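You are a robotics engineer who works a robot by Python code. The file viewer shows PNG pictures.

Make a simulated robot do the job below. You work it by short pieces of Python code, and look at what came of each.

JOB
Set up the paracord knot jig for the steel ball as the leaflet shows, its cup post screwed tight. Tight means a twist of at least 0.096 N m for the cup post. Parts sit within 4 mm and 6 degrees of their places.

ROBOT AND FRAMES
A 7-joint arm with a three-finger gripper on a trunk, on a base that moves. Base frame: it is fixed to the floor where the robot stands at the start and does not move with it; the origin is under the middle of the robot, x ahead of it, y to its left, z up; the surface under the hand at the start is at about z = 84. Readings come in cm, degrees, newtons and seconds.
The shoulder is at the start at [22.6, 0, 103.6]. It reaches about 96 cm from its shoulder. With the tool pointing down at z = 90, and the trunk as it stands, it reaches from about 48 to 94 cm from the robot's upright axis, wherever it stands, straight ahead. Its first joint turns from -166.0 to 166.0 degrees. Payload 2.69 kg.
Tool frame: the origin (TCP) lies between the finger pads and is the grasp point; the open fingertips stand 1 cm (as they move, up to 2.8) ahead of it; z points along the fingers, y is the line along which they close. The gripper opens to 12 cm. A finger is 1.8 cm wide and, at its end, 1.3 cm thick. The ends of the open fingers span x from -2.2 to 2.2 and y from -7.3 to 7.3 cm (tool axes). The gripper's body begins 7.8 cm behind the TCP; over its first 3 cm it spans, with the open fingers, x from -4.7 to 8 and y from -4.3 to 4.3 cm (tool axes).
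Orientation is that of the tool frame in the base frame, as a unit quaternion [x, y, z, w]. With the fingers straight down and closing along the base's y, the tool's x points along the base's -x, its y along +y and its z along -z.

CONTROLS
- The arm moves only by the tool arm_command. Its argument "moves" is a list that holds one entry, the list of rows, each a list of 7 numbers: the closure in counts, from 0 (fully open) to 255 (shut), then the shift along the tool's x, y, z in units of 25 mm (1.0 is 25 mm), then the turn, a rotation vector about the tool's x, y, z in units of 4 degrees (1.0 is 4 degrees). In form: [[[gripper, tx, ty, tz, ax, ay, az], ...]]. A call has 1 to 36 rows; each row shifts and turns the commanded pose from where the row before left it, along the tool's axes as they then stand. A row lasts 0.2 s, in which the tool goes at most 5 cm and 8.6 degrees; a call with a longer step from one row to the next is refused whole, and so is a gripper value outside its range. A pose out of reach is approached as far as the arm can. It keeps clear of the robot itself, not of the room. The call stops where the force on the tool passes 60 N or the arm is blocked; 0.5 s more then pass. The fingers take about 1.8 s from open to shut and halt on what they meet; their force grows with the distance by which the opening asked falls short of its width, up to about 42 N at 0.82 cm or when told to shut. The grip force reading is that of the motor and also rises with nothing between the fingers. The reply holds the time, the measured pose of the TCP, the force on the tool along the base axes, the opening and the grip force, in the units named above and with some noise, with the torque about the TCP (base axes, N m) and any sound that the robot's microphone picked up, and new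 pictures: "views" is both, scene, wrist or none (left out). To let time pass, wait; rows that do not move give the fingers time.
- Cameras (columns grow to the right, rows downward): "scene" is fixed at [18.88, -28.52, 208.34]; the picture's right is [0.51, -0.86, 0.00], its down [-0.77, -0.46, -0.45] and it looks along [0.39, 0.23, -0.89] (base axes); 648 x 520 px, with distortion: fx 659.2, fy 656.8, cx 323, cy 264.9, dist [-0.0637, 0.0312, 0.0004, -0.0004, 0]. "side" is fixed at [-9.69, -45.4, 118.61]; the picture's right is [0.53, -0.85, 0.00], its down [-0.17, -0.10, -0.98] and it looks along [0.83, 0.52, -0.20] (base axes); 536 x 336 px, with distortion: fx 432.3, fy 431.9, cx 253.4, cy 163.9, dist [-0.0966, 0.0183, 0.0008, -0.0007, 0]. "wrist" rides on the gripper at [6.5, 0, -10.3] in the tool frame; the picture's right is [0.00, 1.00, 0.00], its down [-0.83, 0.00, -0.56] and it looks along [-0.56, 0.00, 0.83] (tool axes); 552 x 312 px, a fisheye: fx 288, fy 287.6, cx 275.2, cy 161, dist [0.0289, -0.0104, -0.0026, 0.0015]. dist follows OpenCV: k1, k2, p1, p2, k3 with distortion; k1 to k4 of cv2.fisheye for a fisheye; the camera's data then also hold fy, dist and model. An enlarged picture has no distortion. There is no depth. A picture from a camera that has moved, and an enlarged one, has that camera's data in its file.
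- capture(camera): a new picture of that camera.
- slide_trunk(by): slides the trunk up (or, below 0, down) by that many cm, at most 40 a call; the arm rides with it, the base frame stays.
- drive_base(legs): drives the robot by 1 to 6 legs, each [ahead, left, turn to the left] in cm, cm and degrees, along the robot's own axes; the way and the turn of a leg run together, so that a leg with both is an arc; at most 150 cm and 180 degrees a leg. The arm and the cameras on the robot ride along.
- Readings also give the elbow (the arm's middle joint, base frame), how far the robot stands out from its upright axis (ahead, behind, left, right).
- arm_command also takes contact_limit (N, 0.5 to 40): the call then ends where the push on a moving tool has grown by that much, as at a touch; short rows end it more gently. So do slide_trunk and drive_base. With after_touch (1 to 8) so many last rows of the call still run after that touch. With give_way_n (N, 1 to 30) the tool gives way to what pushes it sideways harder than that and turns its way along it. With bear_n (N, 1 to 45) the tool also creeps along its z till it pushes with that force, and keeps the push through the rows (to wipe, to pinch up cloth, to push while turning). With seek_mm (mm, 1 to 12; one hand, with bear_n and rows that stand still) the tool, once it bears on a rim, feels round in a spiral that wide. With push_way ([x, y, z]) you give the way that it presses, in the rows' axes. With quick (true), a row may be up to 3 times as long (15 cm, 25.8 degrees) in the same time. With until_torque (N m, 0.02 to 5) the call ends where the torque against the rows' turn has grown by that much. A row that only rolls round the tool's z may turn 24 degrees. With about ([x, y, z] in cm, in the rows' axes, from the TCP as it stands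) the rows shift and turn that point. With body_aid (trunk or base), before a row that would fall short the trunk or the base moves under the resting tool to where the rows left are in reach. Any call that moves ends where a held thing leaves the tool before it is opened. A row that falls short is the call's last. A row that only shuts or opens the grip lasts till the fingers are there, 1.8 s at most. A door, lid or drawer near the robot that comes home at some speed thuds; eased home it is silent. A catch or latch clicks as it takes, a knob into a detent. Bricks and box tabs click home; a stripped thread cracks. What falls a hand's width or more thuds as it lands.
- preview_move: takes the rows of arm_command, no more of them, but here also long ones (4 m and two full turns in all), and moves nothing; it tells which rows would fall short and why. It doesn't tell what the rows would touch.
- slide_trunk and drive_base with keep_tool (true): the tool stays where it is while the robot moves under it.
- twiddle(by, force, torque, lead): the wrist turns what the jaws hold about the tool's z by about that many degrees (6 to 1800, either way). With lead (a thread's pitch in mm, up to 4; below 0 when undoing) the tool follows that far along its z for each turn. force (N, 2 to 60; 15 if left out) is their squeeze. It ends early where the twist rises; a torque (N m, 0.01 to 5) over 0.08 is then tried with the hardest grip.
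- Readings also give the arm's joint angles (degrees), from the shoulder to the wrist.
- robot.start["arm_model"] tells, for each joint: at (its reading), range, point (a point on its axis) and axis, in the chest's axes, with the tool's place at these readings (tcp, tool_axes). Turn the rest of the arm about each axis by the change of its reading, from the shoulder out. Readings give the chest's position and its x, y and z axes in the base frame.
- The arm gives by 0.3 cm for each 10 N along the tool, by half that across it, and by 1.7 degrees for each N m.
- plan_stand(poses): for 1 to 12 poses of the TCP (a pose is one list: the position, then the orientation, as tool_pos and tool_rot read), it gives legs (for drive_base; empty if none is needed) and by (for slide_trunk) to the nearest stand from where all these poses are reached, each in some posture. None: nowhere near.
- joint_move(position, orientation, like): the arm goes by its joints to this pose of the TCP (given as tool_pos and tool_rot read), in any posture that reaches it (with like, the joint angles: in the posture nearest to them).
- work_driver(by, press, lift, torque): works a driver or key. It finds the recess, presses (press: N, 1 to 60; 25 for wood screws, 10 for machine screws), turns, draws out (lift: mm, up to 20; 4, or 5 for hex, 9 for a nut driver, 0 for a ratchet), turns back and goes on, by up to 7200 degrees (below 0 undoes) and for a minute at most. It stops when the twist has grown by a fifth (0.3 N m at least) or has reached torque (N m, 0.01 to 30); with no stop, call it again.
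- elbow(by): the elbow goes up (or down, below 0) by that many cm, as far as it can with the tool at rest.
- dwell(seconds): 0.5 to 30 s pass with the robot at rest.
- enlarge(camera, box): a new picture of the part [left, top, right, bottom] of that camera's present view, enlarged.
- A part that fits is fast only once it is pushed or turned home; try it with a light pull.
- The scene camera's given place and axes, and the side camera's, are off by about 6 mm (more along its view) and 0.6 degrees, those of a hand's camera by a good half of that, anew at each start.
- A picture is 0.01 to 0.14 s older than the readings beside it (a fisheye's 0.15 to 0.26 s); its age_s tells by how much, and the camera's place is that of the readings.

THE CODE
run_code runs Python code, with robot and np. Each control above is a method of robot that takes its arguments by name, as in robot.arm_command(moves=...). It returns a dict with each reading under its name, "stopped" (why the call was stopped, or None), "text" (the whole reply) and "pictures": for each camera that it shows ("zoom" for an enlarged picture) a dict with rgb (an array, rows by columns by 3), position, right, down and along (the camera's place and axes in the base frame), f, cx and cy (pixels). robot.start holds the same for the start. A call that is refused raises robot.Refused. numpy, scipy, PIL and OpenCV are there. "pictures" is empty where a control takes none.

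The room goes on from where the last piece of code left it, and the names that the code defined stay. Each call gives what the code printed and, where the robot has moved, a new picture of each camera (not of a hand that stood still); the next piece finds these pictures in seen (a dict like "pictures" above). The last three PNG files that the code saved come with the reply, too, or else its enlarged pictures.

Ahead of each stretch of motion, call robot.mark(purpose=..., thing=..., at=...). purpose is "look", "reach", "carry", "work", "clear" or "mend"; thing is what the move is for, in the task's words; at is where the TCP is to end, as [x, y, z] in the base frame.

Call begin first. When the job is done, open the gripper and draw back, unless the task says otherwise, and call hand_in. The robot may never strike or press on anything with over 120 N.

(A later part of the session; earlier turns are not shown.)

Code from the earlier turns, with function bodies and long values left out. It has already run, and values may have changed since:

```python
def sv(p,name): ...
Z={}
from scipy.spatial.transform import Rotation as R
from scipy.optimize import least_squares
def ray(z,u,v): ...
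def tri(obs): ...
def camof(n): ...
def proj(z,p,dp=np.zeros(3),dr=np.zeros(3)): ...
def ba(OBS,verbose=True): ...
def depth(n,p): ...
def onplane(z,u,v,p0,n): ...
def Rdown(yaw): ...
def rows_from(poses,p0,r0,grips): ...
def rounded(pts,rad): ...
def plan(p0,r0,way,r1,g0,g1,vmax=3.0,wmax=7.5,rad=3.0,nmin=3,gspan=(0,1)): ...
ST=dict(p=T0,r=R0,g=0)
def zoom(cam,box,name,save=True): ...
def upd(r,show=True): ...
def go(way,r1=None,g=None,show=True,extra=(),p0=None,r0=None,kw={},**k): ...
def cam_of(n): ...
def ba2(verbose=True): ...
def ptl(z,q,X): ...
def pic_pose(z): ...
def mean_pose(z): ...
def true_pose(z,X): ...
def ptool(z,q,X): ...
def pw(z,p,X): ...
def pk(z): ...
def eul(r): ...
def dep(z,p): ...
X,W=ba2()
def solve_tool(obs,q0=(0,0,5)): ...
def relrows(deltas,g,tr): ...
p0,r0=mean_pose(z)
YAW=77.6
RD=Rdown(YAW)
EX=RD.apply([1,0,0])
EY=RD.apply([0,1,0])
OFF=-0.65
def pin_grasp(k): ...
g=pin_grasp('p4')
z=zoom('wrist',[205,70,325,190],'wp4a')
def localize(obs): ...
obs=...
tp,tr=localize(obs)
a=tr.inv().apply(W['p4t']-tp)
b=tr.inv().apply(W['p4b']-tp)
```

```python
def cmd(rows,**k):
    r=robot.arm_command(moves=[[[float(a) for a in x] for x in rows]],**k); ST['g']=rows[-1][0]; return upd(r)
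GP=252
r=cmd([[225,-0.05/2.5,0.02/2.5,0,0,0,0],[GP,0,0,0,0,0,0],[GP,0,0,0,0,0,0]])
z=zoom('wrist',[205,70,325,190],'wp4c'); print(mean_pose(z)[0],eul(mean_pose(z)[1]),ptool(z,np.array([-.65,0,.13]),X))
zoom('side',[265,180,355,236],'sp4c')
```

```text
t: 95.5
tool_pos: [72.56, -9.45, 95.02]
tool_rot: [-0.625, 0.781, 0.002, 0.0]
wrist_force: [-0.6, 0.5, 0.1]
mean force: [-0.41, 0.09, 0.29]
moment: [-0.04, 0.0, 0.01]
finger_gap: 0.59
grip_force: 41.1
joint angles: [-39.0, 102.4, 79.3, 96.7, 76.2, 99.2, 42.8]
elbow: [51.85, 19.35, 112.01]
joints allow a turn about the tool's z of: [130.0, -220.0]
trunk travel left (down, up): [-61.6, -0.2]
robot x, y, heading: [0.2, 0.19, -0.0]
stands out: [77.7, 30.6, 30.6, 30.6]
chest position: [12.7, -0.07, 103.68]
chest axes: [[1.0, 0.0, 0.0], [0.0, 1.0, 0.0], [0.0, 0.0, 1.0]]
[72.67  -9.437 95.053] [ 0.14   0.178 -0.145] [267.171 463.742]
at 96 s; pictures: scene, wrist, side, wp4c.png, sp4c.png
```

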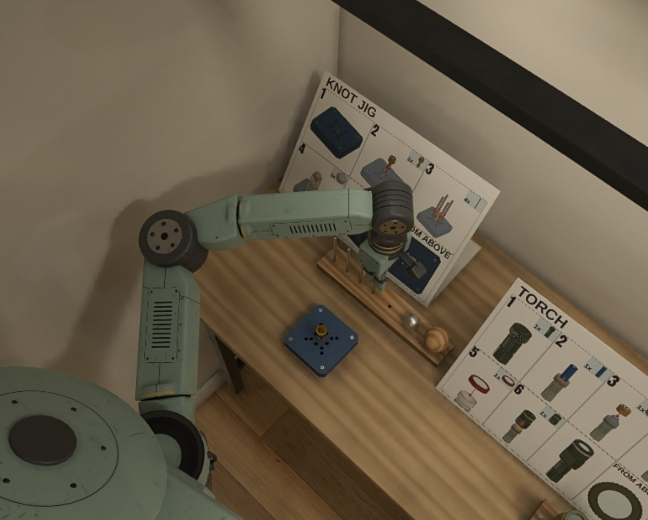

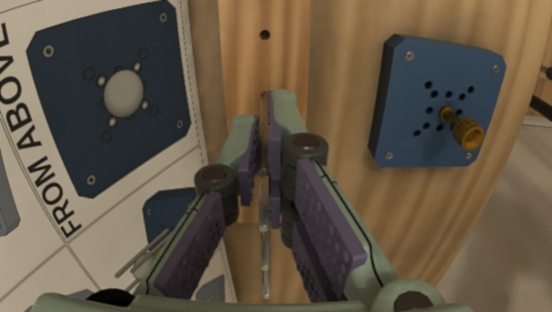

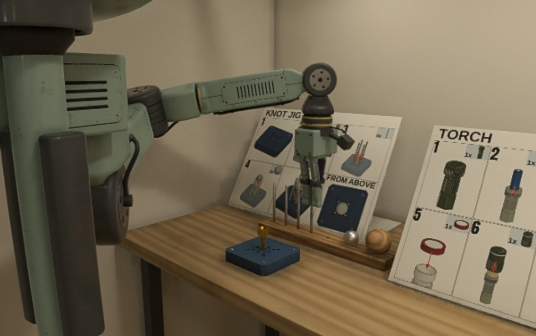

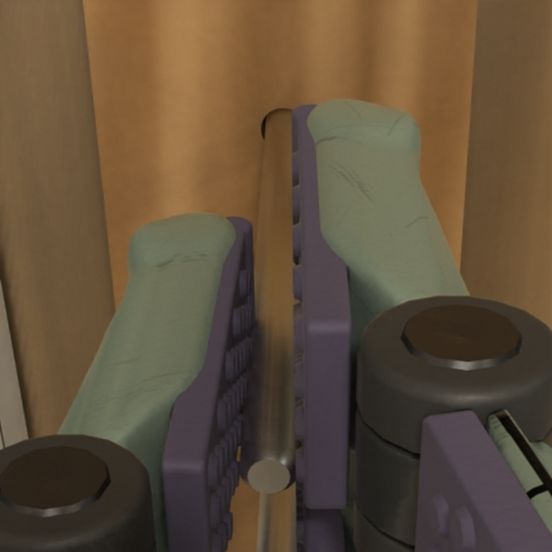

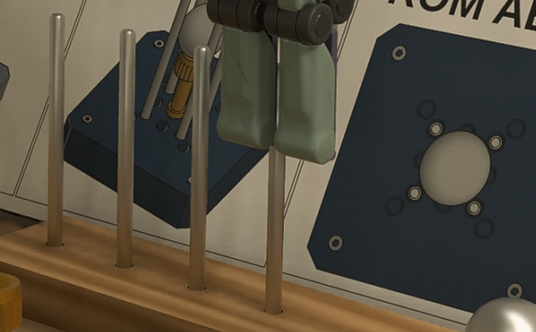

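```python
def loc(x,y,z):
    a=np.radians(X['base'][3]); return np.array([W['ctr'][0]+x*np.cos(a)-y*np.sin(a),W['ctr'][1]+x*np.sin(a)+y*np.cos(a),z])
def tcp_for(p): return p-OFF*EX
p0=np.array([72.74,-9.48,95.06])
h=tcp_for(loc(-1.417,1.417,97.9))
robot.mark(purpose='carry',thing='pin',at=[float(h[0]),float(h[1]),95.0])
r=go([[p0[0],p0[1],99.8],tcp_for(loc(-0.4,2.7,99.3)),h],RD,p0=p0,r0=RD,rad=2.2,vmax=2.2)
z=zoom('wrist',[220,40,320,140],'wi4a'); print(mean_pose(z)[0],eul(mean_pose(z)[1]),pw(z,W['hNL'],X))
zoom('side',[218,212,308,268],'si4a')
zoom('scene',[268,290,376,376],'ci4a')
```

```text
t: 99.0
tool_pos: [57.64, -3.9, 98.06]
tool_rot: [-0.625, 0.781, 0.003, 0.0]
wrist_force: [0.3, -0.5, -0.7]
moment: [0.03, 0.0, 0.0]
finger_gap: 0.59
grip_force: 40.9
joint angles: [-60.4, 106.2, 68.0, 125.0, 63.8, 98.0, 33.1]
elbow: [42.62, 27.98, 115.23]
joints allow a turn about the tool's z of: [140.0, -210.0]
trunk travel left (down, up): [-61.6, -0.2]
robot x, y, heading: [0.2, 0.19, -0.0]
stands out: [62.4, 30.6, 34.5, 30.6]
chest position: [12.7, -0.07, 103.68]
chest axes: [[1.0, 0.0, 0.0], [0.0, 1.0, 0.0], [0.0, 0.0, 1.0]]
[57.639 -3.899 97.972] [ 0.176  0.234 -0.163] [264.569 254.05 ]
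at 99 s; pictures: scene, wrist, side, wi4a.png, si4a.png, ci4a.png
```

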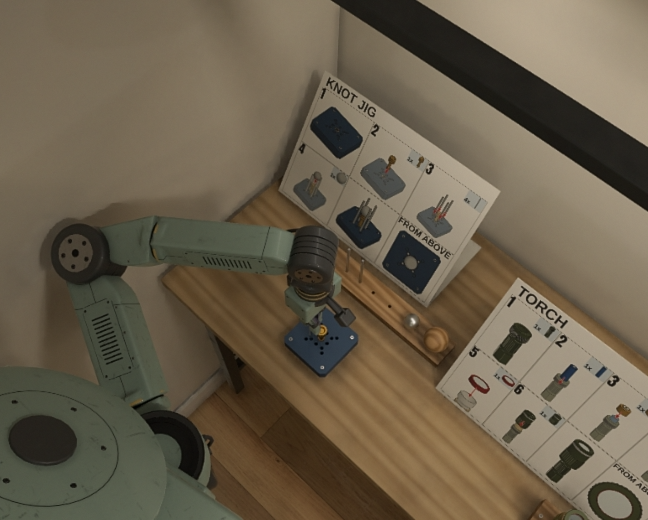

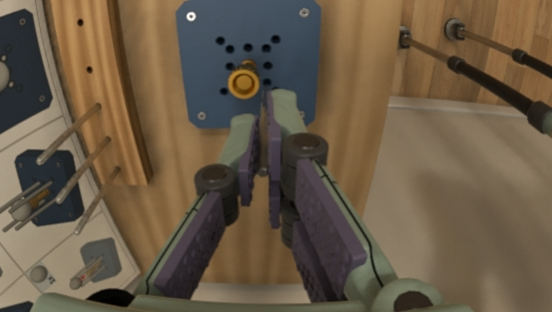

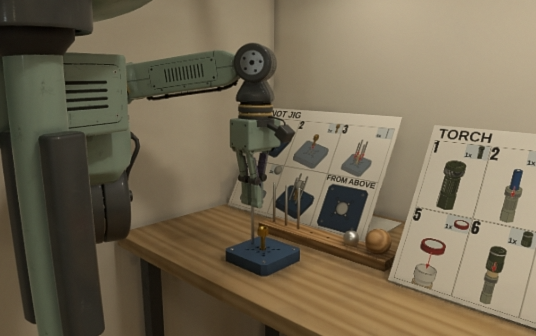

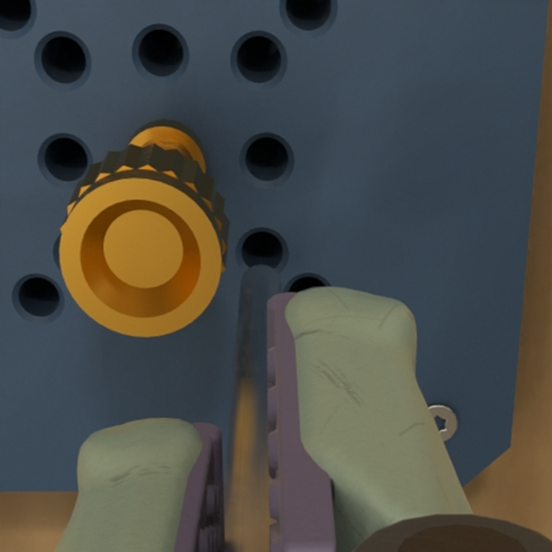

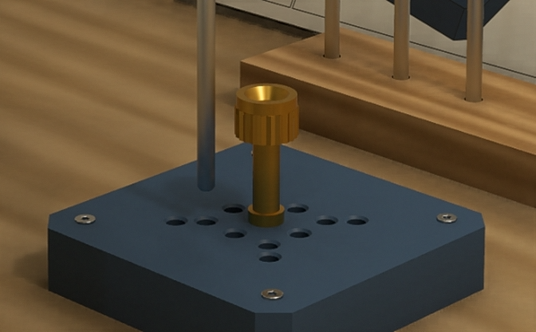

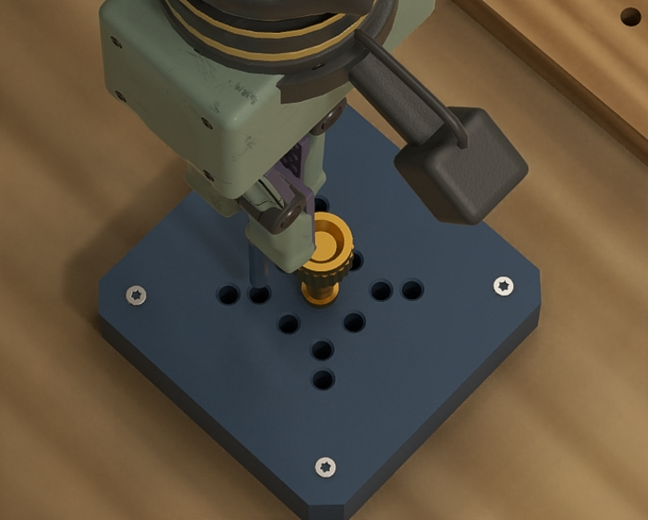

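```python
tp,tr=localize([('hFR','wi4a',63,60),('hR','wi4a',160.5,53),('hNR','wi4a',259,59.5),('hN','wi4a',266.5,160),('hF','wi4a',65,160),('hFLo','wi4a',38,298),('scrNL','wi4a',440,423)])
def solve_w(obs,q0):
    s=least_squares(lambda q: np.concatenate([pw(Z[n],q,X)-[u,v] for n,u,v in obs]),np.array(q0,float)); return s.x,s.fun
q,e=solve_w([('wi4a',261,286),('si4a',206,186.5)],W['hNL']); print(q,e,'offset to hole',W['hNL']-q,'in tool',tr.inv().apply(q-tp)); print(pw(Z['ci4a'],q,X),pw(Z['si4a'],W['hNL'],X))
```

```text
loc [ 0.     0.098 -0.233  0.007 -0.007 -0.069] rms px 0.7568530146489043
[57.789 -3.178 86.878] [-0.496 -0.625 -1.755 -0.489] offset to hole [-0.038 -0.09  -1.191] in tool [-0.616 -0.06  10.862]
[256.859 278.033] [205.915 220.795]
at 99 s; pictures: none, as the robot has not moved
```

```python
d=[[-.03,-.05,-.4],[0,0,-.4]]+[[0,0,-.2]]*3+[[0,0,-.3]]*3+[[0,0,-.15]]*8
r=cmd(relrows(d,GP,tr),contact_limit=4)
z=zoom('wrist',[220,40,320,140],'wi4b'); print(mean_pose(z)[0],eul(mean_pose(z)[1]))
zoom('side',[218,205,308,261],'si4b')
```

```text
t: 102.4
tool_pos: [57.42, -3.89, 95.27]
tool_rot: [-0.625, 0.781, 0.002, 0.0]
wrist_force: [0.6, 0.8, -0.4]
moment: [0.01, -0.04, 0.0]
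finger_gap: 0.59
grip_force: 41.1
joint angles: [-60.5, 104.4, 71.3, 127.3, 67.1, 95.8, 32.4]
elbow: [42.11, 28.7, 113.92]
joints allow a turn about the tool's z of: [140.0, -210.0]
trunk travel left (down, up): [-61.6, -0.3]
robot x, y, heading: [0.2, 0.19, -0.0]
stands out: [62.3, 30.6, 34.9, 30.6]
chest position: [12.7, -0.07, 103.67]
chest axes: [[1.0, 0.0, 0.0], [0.0, 1.0, 0.0], [0.0, 0.0, 1.0]]
stopped in row 14: the force on the tool changed by as much as was asked; the commanded pose now lies on the row's line, as far along as the tool got
[57.596 -3.859 95.147] [ 0.209  0.134 -0.123]
at 102 s; pictures: scene, wrist, side, wi4b.png, si4b.png
```

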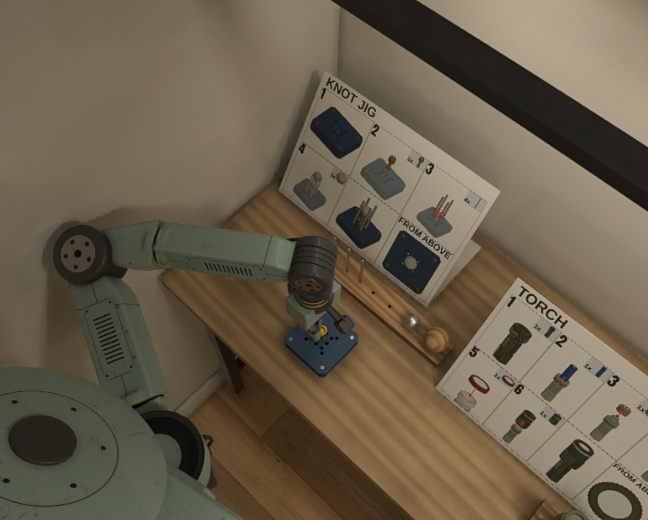

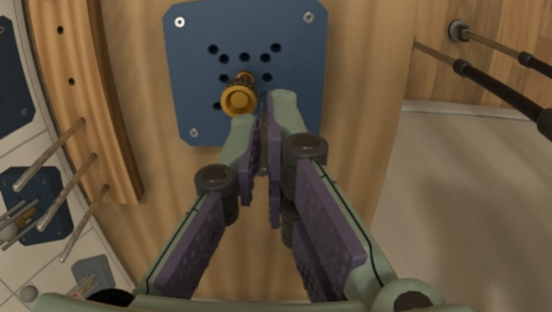

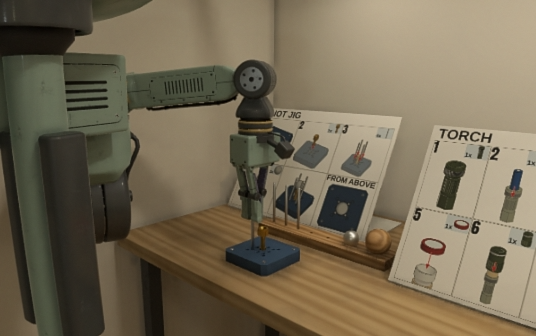

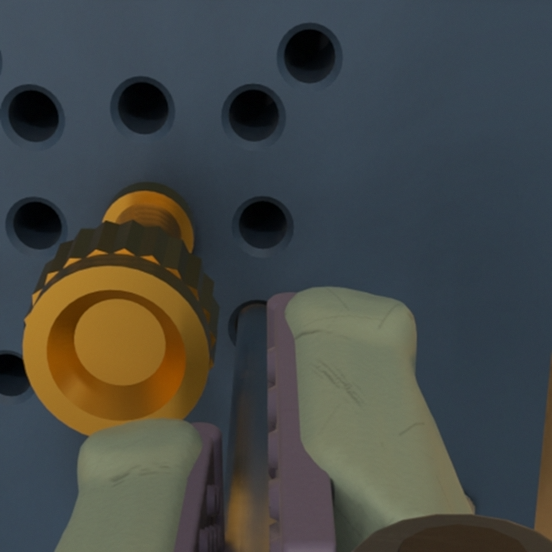

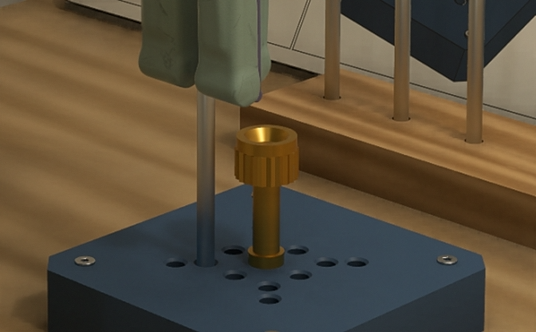

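```python
robot.mark(purpose='work',thing='pin',at=[57.6,-3.9,95.1])
r=cmd([[GP,0,0,0,0,0,0]]*5,bear_n=14)
z=zoom('wrist',[220,40,320,140],'wi4c'); print(mean_pose(z)[0],eul(mean_pose(z)[1]))
zoom('side',[218,205,308,261],'si4c')
zoom('wrist',[205,70,325,190],'wi4d')
```

```text
t: 103.5
tool_pos: [57.51, -4.04, 95.06]
tool_rot: [-0.625, 0.781, 0.001, 0.004]
wrist_force: [0.4, -0.3, 12.8]
mean force: [0.3, 0.39, 10.78]
moment: [0.12, -0.05, -0.02]
finger_gap: 0.59
grip_force: 40.2
joint angles: [-60.4, 104.4, 71.5, 127.5, 67.5, 95.6, 32.2]
elbow: [42.78, 28.61, 113.78]
joints allow a turn about the tool's z of: [140.0, -210.0]
trunk travel left (down, up): [-61.6, -0.3]
robot x, y, heading: [0.2, 0.19, -0.0]
stands out: [62.2, 30.6, 34.9, 30.6]
chest position: [12.53, -0.0, 103.85]
chest axes: [[1.0, 0.0, 0.0009], [0.0, 1.0, -0.0001], [-0.0009, 0.0001, 1.0]]
[57.544 -3.977 95.022] [ 0.37  -0.197 -0.096]
at 104 s; pictures: scene, wrist, side, wi4c.png, si4c.png, wi4d.png
```

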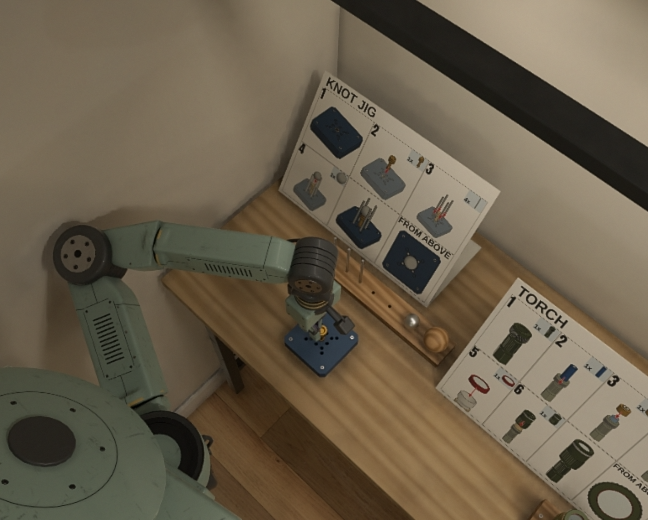

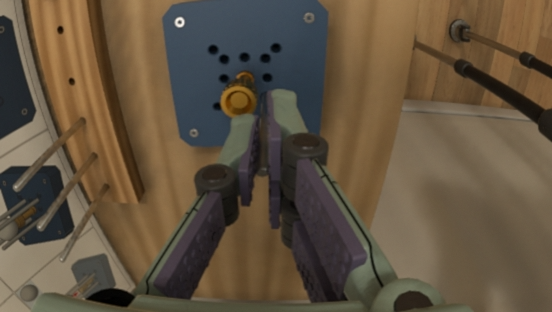

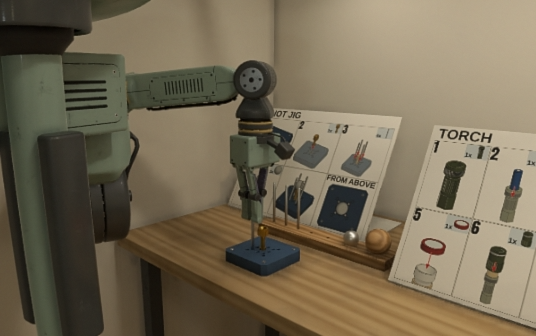

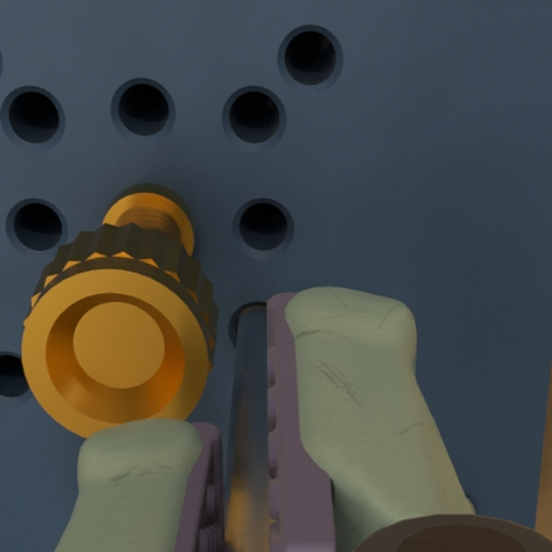

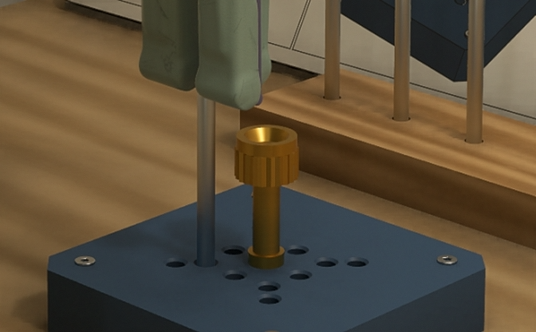

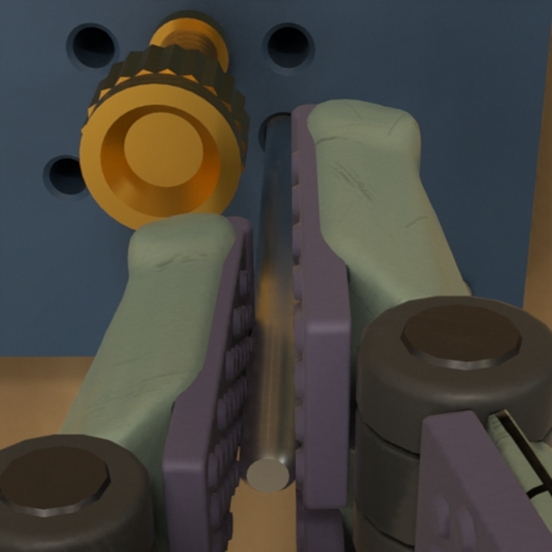

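```python
def release(at,up=0.3):
    robot.mark(purpose='clear',thing='pin',at=[float(a) for a in at])
    r=robot.arm_command(moves=[[[float(GP),0,0,-up/2.5,0,0,0],[225,0,0,0,0,0,0]]]); ST['g']=225; upd(r,False); print('released',r['tool_pos'],r['finger_gap'],r['wrist_force'],r['stopped'])
    z=zoom('wrist',[205,70,325,190],'tmp',save=False); return mean_pose(z)
def reach_pin(k,p0):
    g=pin_grasp(k)-0.05*EX
    robot.mark(purpose='reach',thing='pin',at=[float(a) for a in g])
    r=go([[p0[0],p0[1],100.0],[g[0],g[1],100.0],g],RD,g=214,p0=p0,r0=RD,rad=2.2,vmax=2.4,gspan=(0.4,0.6))
    z=zoom('wrist',[205,70,325,190],'w'+k+'a'); print(mean_pose(z)[0],eul(mean_pose(z)[1]),'pred',pw(z,W[k+'t'],X),pw(z,W[k+'b'],X),'want',ptool(z,np.array([-.65,0,.1]),X),ptool(z,np.array([-.65,0,9.5]),X))
    zoom('wrist',[375,85,552,260],'w'+k+'b')
p0,_=release([57.58,-3.92,95.1]); print(p0)
p0=(p0+np.array([57.58,-3.92,95.08]))/2
reach_pin('p3',p0)
zoom('side',[205,190,335,272],'sj1')
```

```text
released [57.54, -4.06, 94.91] 1.43 [-0.7, -0.8, 0.4] None
[57.561 -4.008 94.894]
t: 107.9
tool_pos: [73.62, -5.95, 94.75]
tool_rot: [-0.624, 0.782, 0.002, -0.001]
wrist_force: [0.2, -0.2, 0.5]
moment: [0.02, 0.01, 0.0]
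finger_gap: 1.76
grip_force: 0.0
joint angles: [-43.0, 104.0, 81.2, 96.1, 75.0, 97.3, 47.6]
elbow: [50.75, 20.9, 113.1]
joints allow a turn about the tool's z of: [120.0, -220.0]
trunk travel left (down, up): [-61.6, -0.3]
robot x, y, heading: [0.2, 0.19, -0.0]
stands out: [78.7, 30.6, 30.6, 30.6]
chest position: [12.61, 0.04, 103.95]
chest axes: [[1.0, 0.0, -0.0001], [0.0, 1.0, 0.0], [0.0001, 0.0, 1.0]]
[73.604 -5.925 94.83 ] [ 0.086  0.262 -0.229] pred [273.591 476.696] [294.016 129.822] want [267.064 465.467] [287.836 128.896]
at 108 s; pictures: scene, wrist, side, wp3a.png, wp3b.png, sj1.png
```

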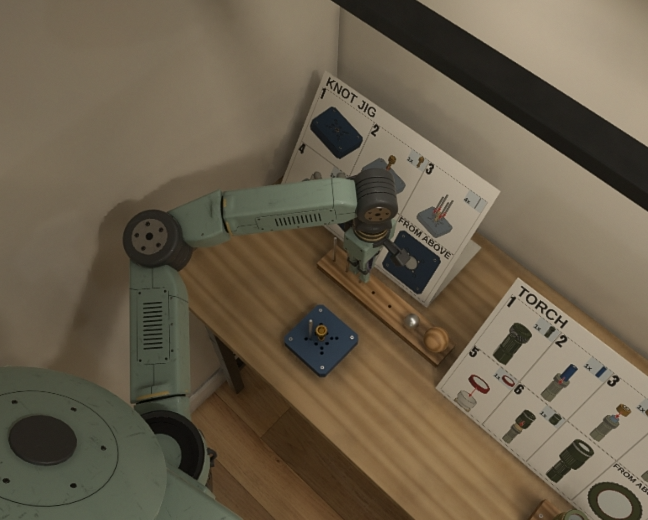

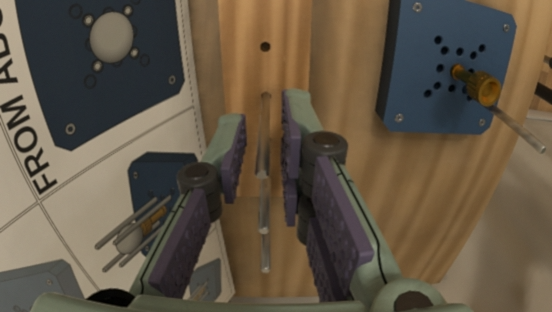

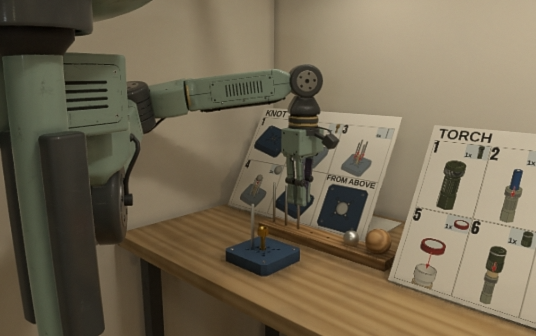

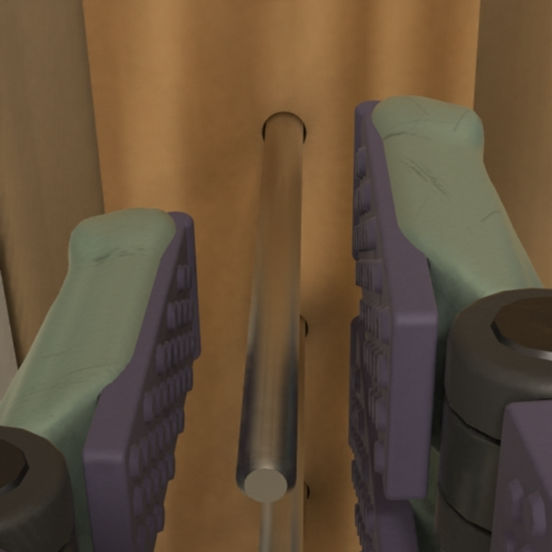

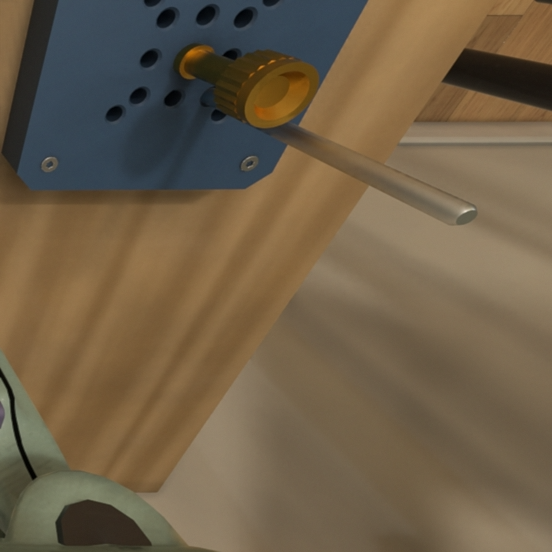

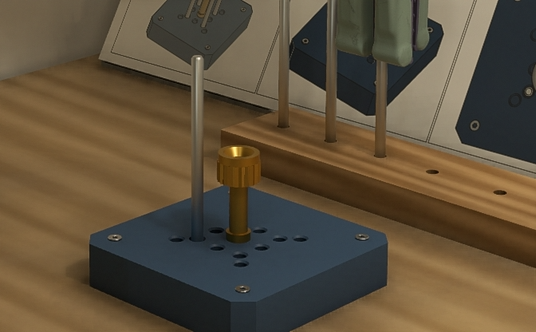

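```python
tp,tr=localize([('p3t','wp3a',265.5,485.5),('p3b','wp3a',284,132),('scrFL','wp3b',49.5,163.5),('scrNL','wp3b',249,163),('hFLo','wp3b',115,114),('hR','wp3b',207.5,15.5)]); print(tp,eul(tr))
a=tr.inv().apply(W['p3t']-tp); b=tr.inv().apply(W['p3b']-tp); print(a,b)
q,e=solve_w([('wp3b',466.5,216.5),('sj1',197.5,57)],W['hNL']+[0,0,9]); print('placed pin top - hole',q-W['hNL'],e)
```

```text
loc [-0.079  0.051 -0.19   0.048  0.129  0.045] rms px 1.0051846380809968
[73.525 -5.875 94.64 ] [ 0.133  0.392 -0.184]
[-0.607 -0.014 -0.298] [-0.545 -0.004  9.084]
placed pin top - hole [-0.008  0.023  9.235] [-0.149 -0.5   -0.662 -0.867]
at 108 s; pictures: none, as the robot has not moved
```

```python
def grip_pin(dx=0,dy=0):
    r=robot.arm_command(moves=[[[228,float(dx/2.5),float(dy/2.5),0,0,0,0],[GP,0,0,0,0,0,0]]]); ST['g']=GP; upd(r,False); print('grip',r['finger_gap'],r['grip_force'],r['wrist_force'],r['stopped'])
    return 0.5<r['finger_gap']<0.7
def carry_pin(k,hole,p0,zb,via=[]):
    h=tcp_for(W[hole]+[0,-0.08,1.05+zb])
    robot.mark(purpose='carry',thing='pin',at=[float(h[0]),float(h[1]),float(h[2]-2.85)])
    r=go([[p0[0],p0[1],p0[2]+5.0]]+via+[h],RD,p0=p0,r0=RD,rad=2.2,vmax=2.2)
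    z=zoom('wrist',[220,40,320,140],'wi'+k); print(mean_pose(z)[0],eul(mean_pose(z)[1]),pw(z,W[hole],X))
    z=zoom('side',[218,212,308,268],'si'+k); print(pw(z,W[hole],X))
    z=zoom('scene',[268,290,376,376],'ci'+k); print(pw(z,W[hole],X))
if grip_pin():
    carry_pin('p3','hFL',tp,10.7,via=[tcp_for(loc(2.2,1.6,99.2))])
```

```text
grip 0.6 33.7 [0.8, -0.6, -0.5] None
t: 112.1
tool_pos: [60.29, -4.52, 97.77]
tool_rot: [-0.624, 0.782, 0.003, -0.001]
wrist_force: [-0.1, 0.1, -1.5]
moment: [0.0, 0.0, 0.0]
finger_gap: 0.6
grip_force: 40.5
joint angles: [-57.1, 106.3, 70.6, 120.3, 65.9, 97.9, 35.0]
elbow: [44.28, 27.1, 115.14]
joints allow a turn about the tool's z of: [140.0, -210.0]
trunk travel left (down, up): [-61.6, -0.3]
robot x, y, heading: [0.2, 0.19, -0.0]
stands out: [65.2, 30.6, 33.3, 30.6]
chest position: [12.6, 0.04, 103.95]
chest axes: [[1.0, 0.0, 0.0], [0.0, 1.0, 0.0], [0.0, 0.0, 1.0]]
[60.414 -4.564 97.794] [ 0.117  0.288 -0.263] [265.132 262.381]
[264.32  197.765]
[318.344 234.789]
at 112 s; pictures: scene, wrist, side, wip3.png, sip3.png, cip3.png
```

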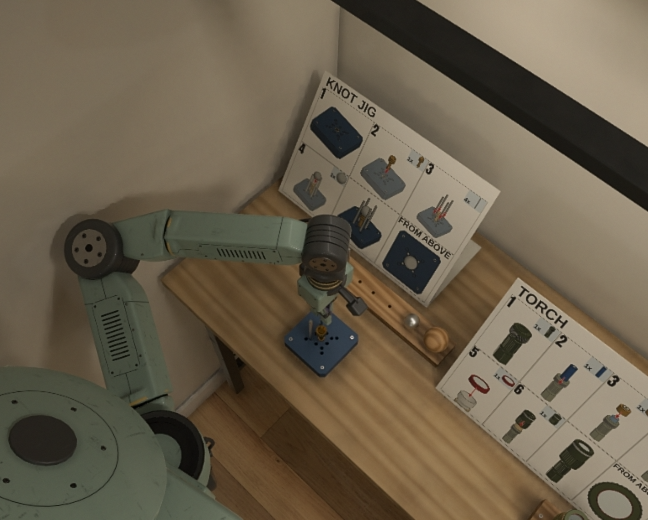

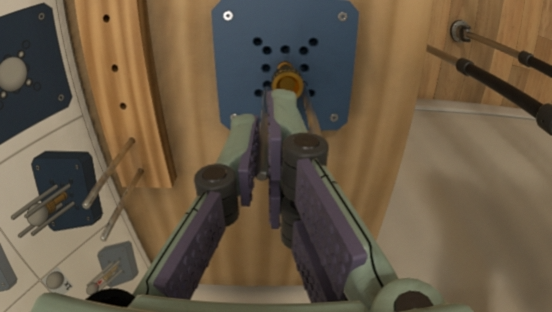

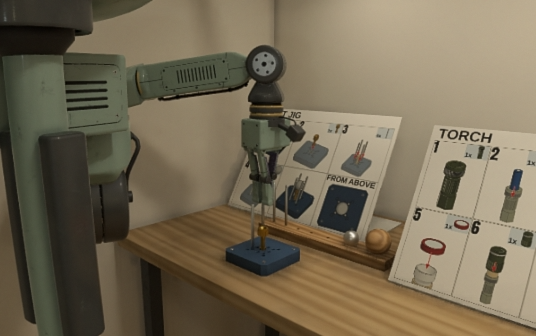

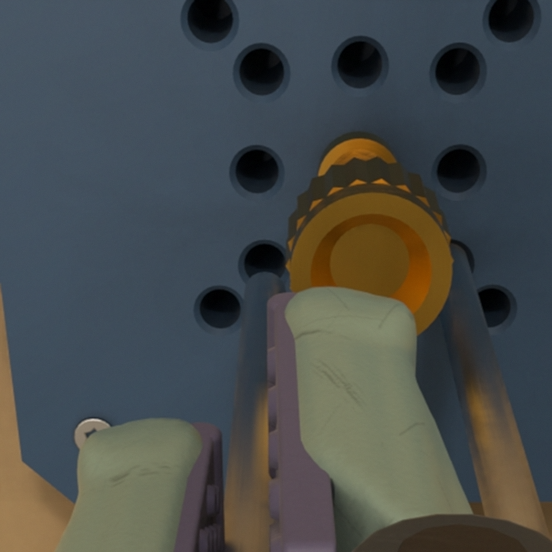

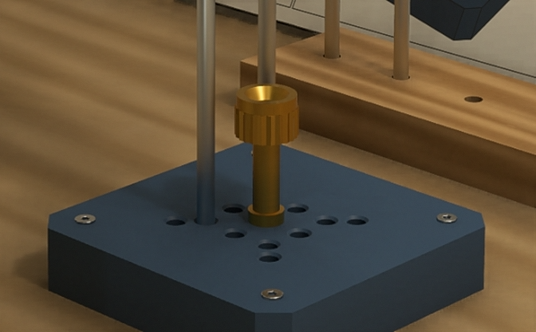

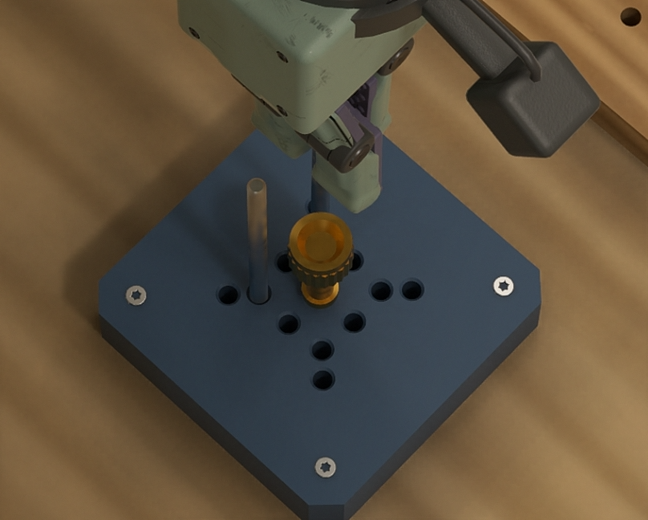

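```python
tp,tr=localize([('hFR','wip3',261.5,72),('hR','wip3',360,65),('hNR','wip3',457.5,71),('hN','wip3',459.5,171.5),('hF','wip3',257,172),('hFLo','wip3',219.5,309.5),('hFRo','wip3',209.5,21)]); print(tp,eul(tr))
def pin_end(n,u,v,zt,hole):
    s=least_squares(lambda a: ptool(Z[n],np.array([a[0],a[1],zt]),X)-[u,v],[0,0]); qt=np.array([*s.x,zt]); q=tp+tr.apply(qt); print('tool',qt,'to hole',W[hole]-q); return q
q=pin_end('wip3',264,293,10.55,'hFL'); print(pw(Z['sip3'],q+[0,0,3.7],X),pw(Z['sip3'],W['hFL']+[0,0,4.9],X),pw(Z['sip3'],W['hNL']+[0,0,7.3],X))
```

```text
loc [ 0.     0.002 -0.127  0.002 -0.001 -0.001] rms px 0.6550882850056415
[60.415 -4.562 97.667] [ 0.12   0.287 -0.264]
tool [-0.621 -0.001 10.55 ] to hole [ 0.023  0.061 -1.431]
[266.303  54.19 ] [265.049  60.239] [206.04   10.227]
at 112 s; pictures: none, as the robot has not moved
```

```python
def insert(dx,dy,gap):
    a=(gap-0.25)/2
    d=[[dx,dy,-a],[0,0,-a]]+[[0,0,-.2]]*3+[[0,0,-.35]]*3+[[0,0,-.15]]*7
    r=cmd(relrows(d,GP,tr),contact_limit=8)
    z=zoom('wrist',[205,50,335,190],'wdn'); print(mean_pose(z)[0],eul(mean_pose(z)[1]))
    zoom('side',[205,190,335,272],'sdn'); return mean_pose(z)[0]
pin=insert(0.01,0.08,1.33)
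```

```text
t: 115.2
tool_pos: [60.28, -4.52, 94.91]
tool_rot: [-0.624, 0.782, 0.002, -0.001]
wrist_force: [-0.4, 0.0, -0.5]
moment: [0.01, -0.03, 0.01]
finger_gap: 0.6
grip_force: 41.0
joint angles: [-57.4, 104.4, 73.7, 122.5, 69.0, 95.7, 34.5]
elbow: [44.17, 27.49, 113.67]
joints allow a turn about the tool's z of: [140.0, -210.0]
trunk travel left (down, up): [-61.6, -0.3]
robot x, y, heading: [0.2, 0.19, -0.0]
stands out: [65.2, 30.6, 33.8, 30.6]
chest position: [12.59, 0.04, 103.93]
chest axes: [[1.0, 0.0, 0.0001], [0.0, 1.0, 0.0], [-0.0001, 0.0, 1.0]]
stopped in row 13: the force on the tool changed by as much as was asked; the commanded pose now lies on the row's line, as far along as the tool got
[60.361 -4.494 94.823] [ 0.065  0.237 -0.213]
at 115 s; pictures: scene, wrist, side, wdn.png, sdn.png
```

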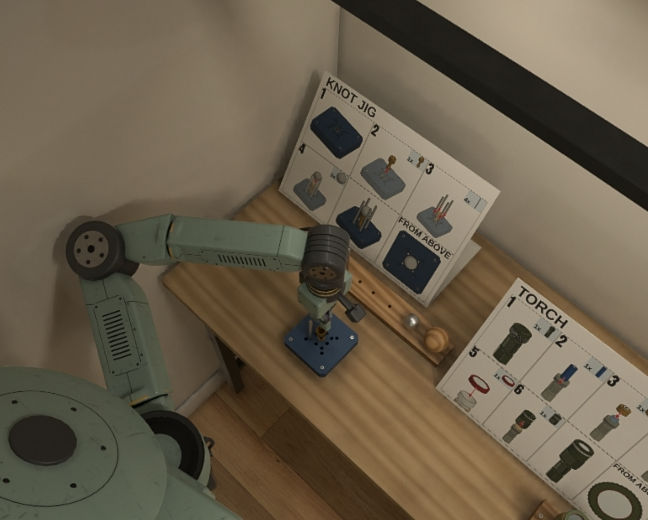

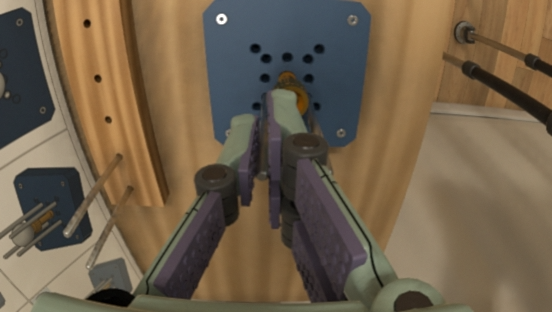

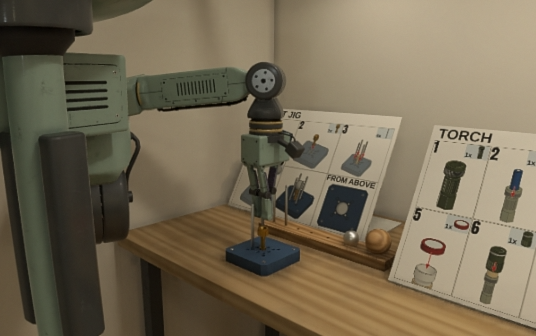

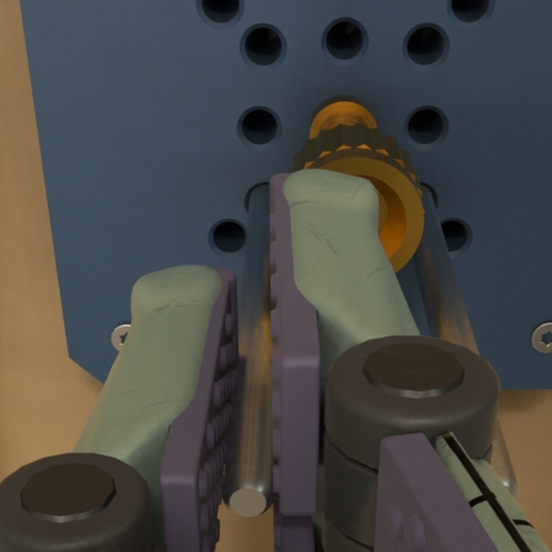

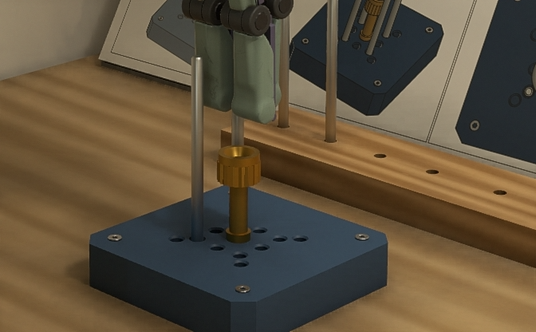

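```python
def release(at):
    robot.mark(purpose='clear',thing='pin',at=[float(a) for a in at])
    r=robot.arm_command(moves=[[[226,0,0,0,0,0,0]]]); ST['g']=226; upd(r,False); print('released',r['tool_pos'],r['finger_gap'],r['wrist_force'],r['stopped'])
    z=zoom('wrist',[205,70,325,190],'tmp',save=False); return mean_pose(z)
p0,_=release(pin); print(p0)
p0=(p0+pin)/2-[0,0,0.12]
assert ST['last']['finger_gap']>1.0
reach_pin('p2',p0)
zoom('side',[205,190,335,272],'sj2')
```

```text
released [60.35, -4.56, 95.17] 1.39 [-0.2, -0.8, 0.3] None
[60.359 -4.5   95.073]
t: 119.2
tool_pos: [74.43, -2.53, 95.25]
tool_rot: [-0.625, 0.781, 0.001, 0.002]
wrist_force: [-0.5, 0.3, 0.6]
moment: [-0.02, -0.02, 0.01]
finger_gap: 1.92
grip_force: 0.1
joint angles: [-46.2, 103.4, 80.4, 94.8, 75.8, 98.3, 51.9]
elbow: [49.29, 22.79, 112.98]
joints allow a turn about the tool's z of: [120.0, -230.0]
trunk travel left (down, up): [-61.6, -0.3]
robot x, y, heading: [0.2, 0.19, -0.0]
stands out: [79.4, 30.6, 30.6, 30.6]
chest position: [12.6, 0.04, 103.95]
chest axes: [[1.0, 0.0, 0.0], [0.0, 1.0, 0.0], [0.0, 0.0, 1.0]]
[74.338 -2.508 95.207] [ 0.184 -0.037 -0.119] pred [273.692 463.9  ] [296.93  126.658] want [267.064 465.467] [287.836 128.896]
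at 119 s; pictures: scene, wrist, side, wp2a.png, wp2b.png, sj2.png
```

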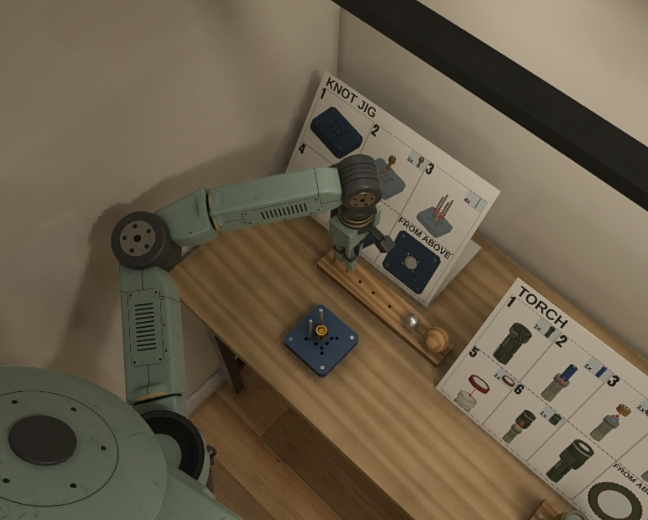

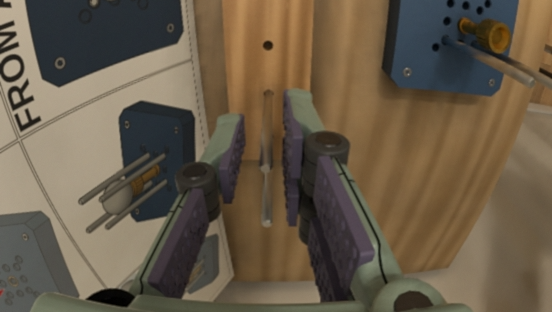

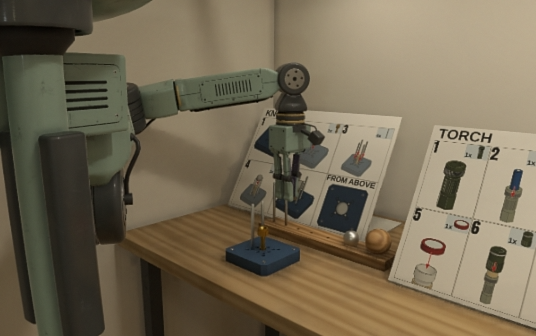

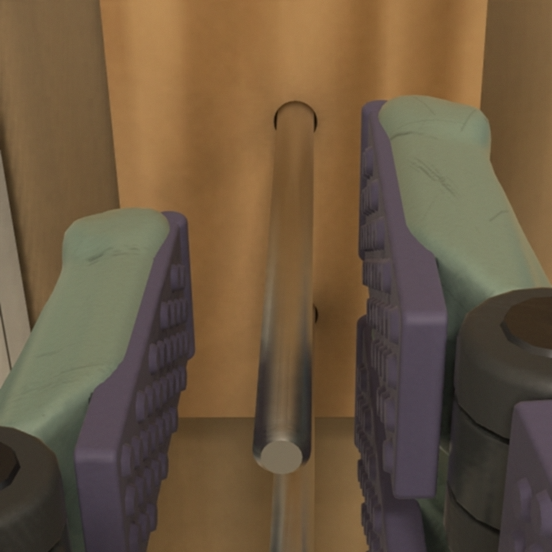

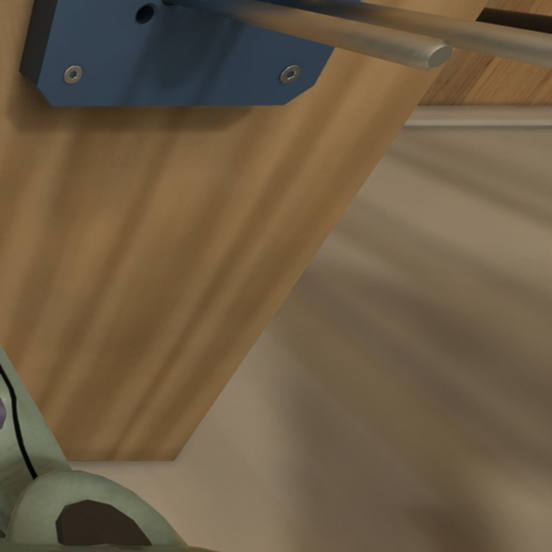

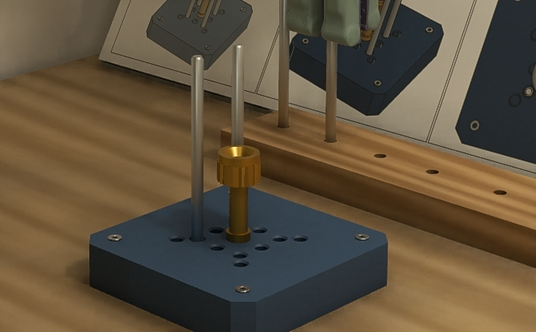

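```python
tp,tr=localize([('p2t','wp2a',281,457.5),('p2b','wp2a',295.5,121.5),('scrFL','wp2b',72.5,74.5),('scrNL','wp2b',290,74),('hFLo','wp2b',145.5,14)]); print(tp,eul(tr))
a=tr.inv().apply(W['p2t']-tp); b=tr.inv().apply(W['p2b']-tp); print(a,b)
q,e=solve_w([('wp2b',440,56.5),('sj2',238,45.5)],W['hFL']+[0,0,9]); print('placed pin top - hole',q-W['hFL'],e)
```

```text
loc [ 0.083  0.098 -0.051  0.034  0.168 -0.03 ] rms px 1.2334447520457468
[74.421 -2.41  95.156] [ 0.217  0.132 -0.149]
[-0.655  0.118  0.243] [-0.555  0.177  9.599]
placed pin top - hole [-0.049  0.024  9.229] [-0.198 -0.462 -0.905 -0.788]
at 119 s; pictures: none, as the robot has not moved
```

```python
if grip_pin(0.0,0.14):
    carry_pin('p2','hNR',tp+0.14*EY-[0,0.08,0],11.2,via=[tcp_for(loc(0.2,-3.0,99.4))])
```

```text
grip 0.57 40.6 [-0.7, 0.1, -0.1] None
t: 123.9
tool_pos: [56.85, -6.59, 98.02]
tool_rot: [-0.625, 0.781, 0.001, 0.002]
wrist_force: [-0.1, 0.2, 0.1]
moment: [0.03, 0.05, -0.03]
finger_gap: 0.57
grip_force: 40.6
joint angles: [-56.7, 107.2, 68.1, 125.7, 63.3, 96.9, 28.7]
elbow: [44.27, 26.7, 115.72]
joints allow a turn about the tool's z of: [150.0, -210.0]
trunk travel left (down, up): [-61.6, -0.3]
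robot x, y, heading: [0.2, 0.19, -0.0]
stands out: [61.5, 30.6, 33.0, 30.6]
chest position: [12.6, 0.04, 103.95]
chest axes: [[1.0, 0.0, 0.0], [0.0, 1.0, 0.0], [0.0, 0.0, 1.0]]
[56.916 -6.582 97.951] [ 0.17  -0.053 -0.157] [259.703 249.918]
[268.191 244.538]
[321.729 349.763]
at 124 s; pictures: scene, wrist, side, wip2.png, sip2.png, cip2.png
```

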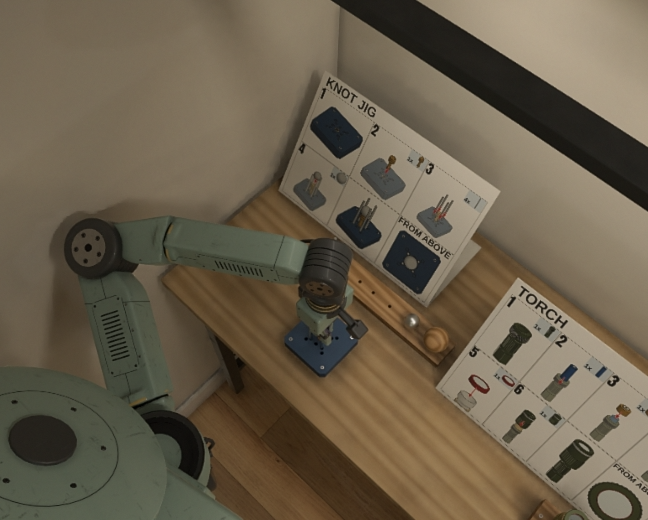

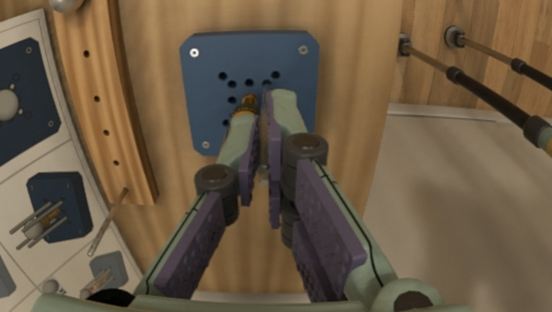

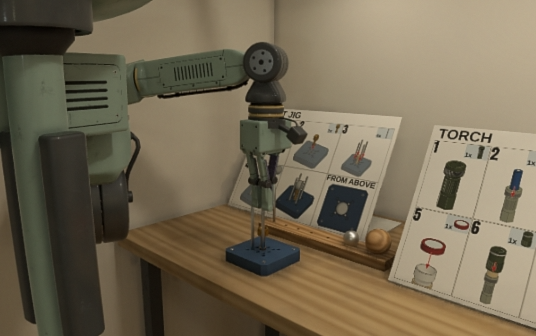

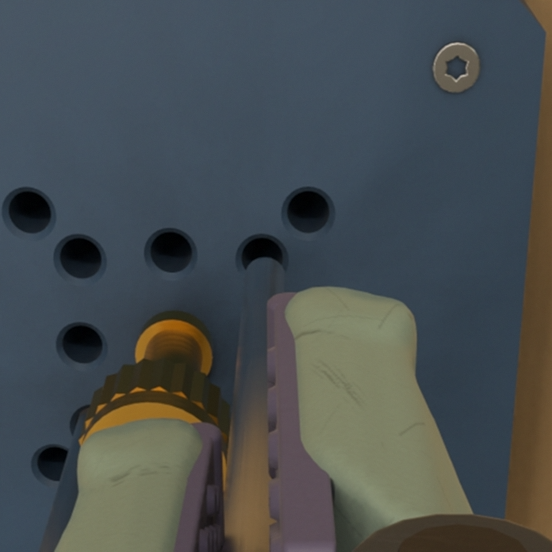

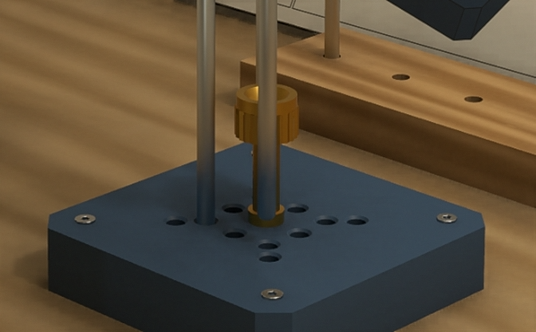

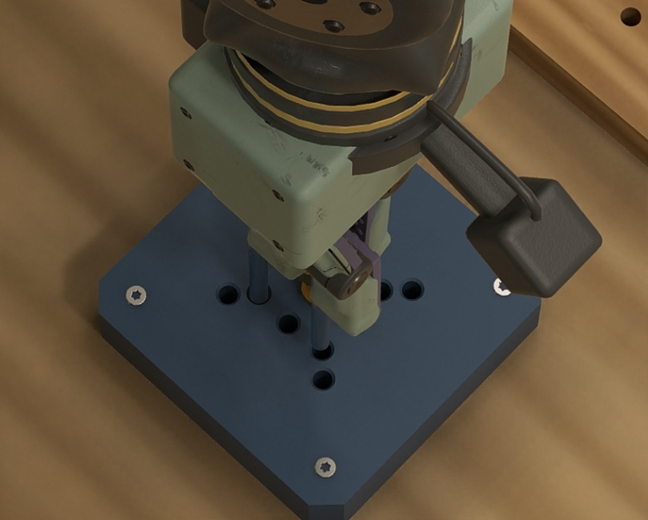

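```python
tp,tr=localize([('hFR','wip2',79.5,259.5),('hR','wip2',170.5,252.5),('hNRo','wip2',308.5,212.5),('hF','wip2',81.5,346),('hFRo','wip2',29,213.5),('scrNR','wip2',456.5,67.5)]); print(tp,eul(tr))
q=pin_end('wip2',264.5,278.5,11.1,'hNR'); print(pw(Z['sip2'],q,X),pw(Z['cip2'],q,X))
d=W['hNR']-q
assert np.hypot(*d[:2])<0.2
pin=insert(d[0],d[1],-d[2]-0.1)
```

```text
loc [ 0.028 -0.078 -0.203 -0.01   0.003  0.034] rms px 0.4709561139684698
[56.944 -6.66  97.748] [ 0.16  -0.05  -0.123]
tool [-0.594 -0.005 11.1  ] to hole [ 0.059  0.011 -0.963]
[267.7  217.24] [321.245 341.199]
t: 127.4
tool_pos: [57.01, -6.64, 95.41]
tool_rot: [-0.625, 0.781, 0.001, 0.002]
wrist_force: [0.4, 0.0, 0.2]
moment: [0.03, -0.01, 0.02]
finger_gap: 0.57
grip_force: 40.3
joint angles: [-56.7, 105.5, 71.4, 127.7, 66.5, 94.8, 28.2]
elbow: [44.23, 26.92, 114.65]
joints allow a turn about the tool's z of: [150.0, -210.0]
trunk travel left (down, up): [-61.6, -0.3]
robot x, y, heading: [0.2, 0.19, -0.0]
stands out: [61.6, 30.6, 33.3, 30.6]
chest position: [12.6, 0.04, 103.94]
chest axes: [[1.0, 0.0, 0.0], [0.0, 1.0, 0.0], [0.0, 0.0, 1.0]]
stopped in row 15: the force on the tool changed by as much as was asked; the commanded pose now lies on the row's line, as far along as the tool got
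[56.978 -6.596 95.292] [ 0.171 -0.086 -0.128]
at 127 s; pictures: scene, wrist, side, wdn.png, sdn.png
```

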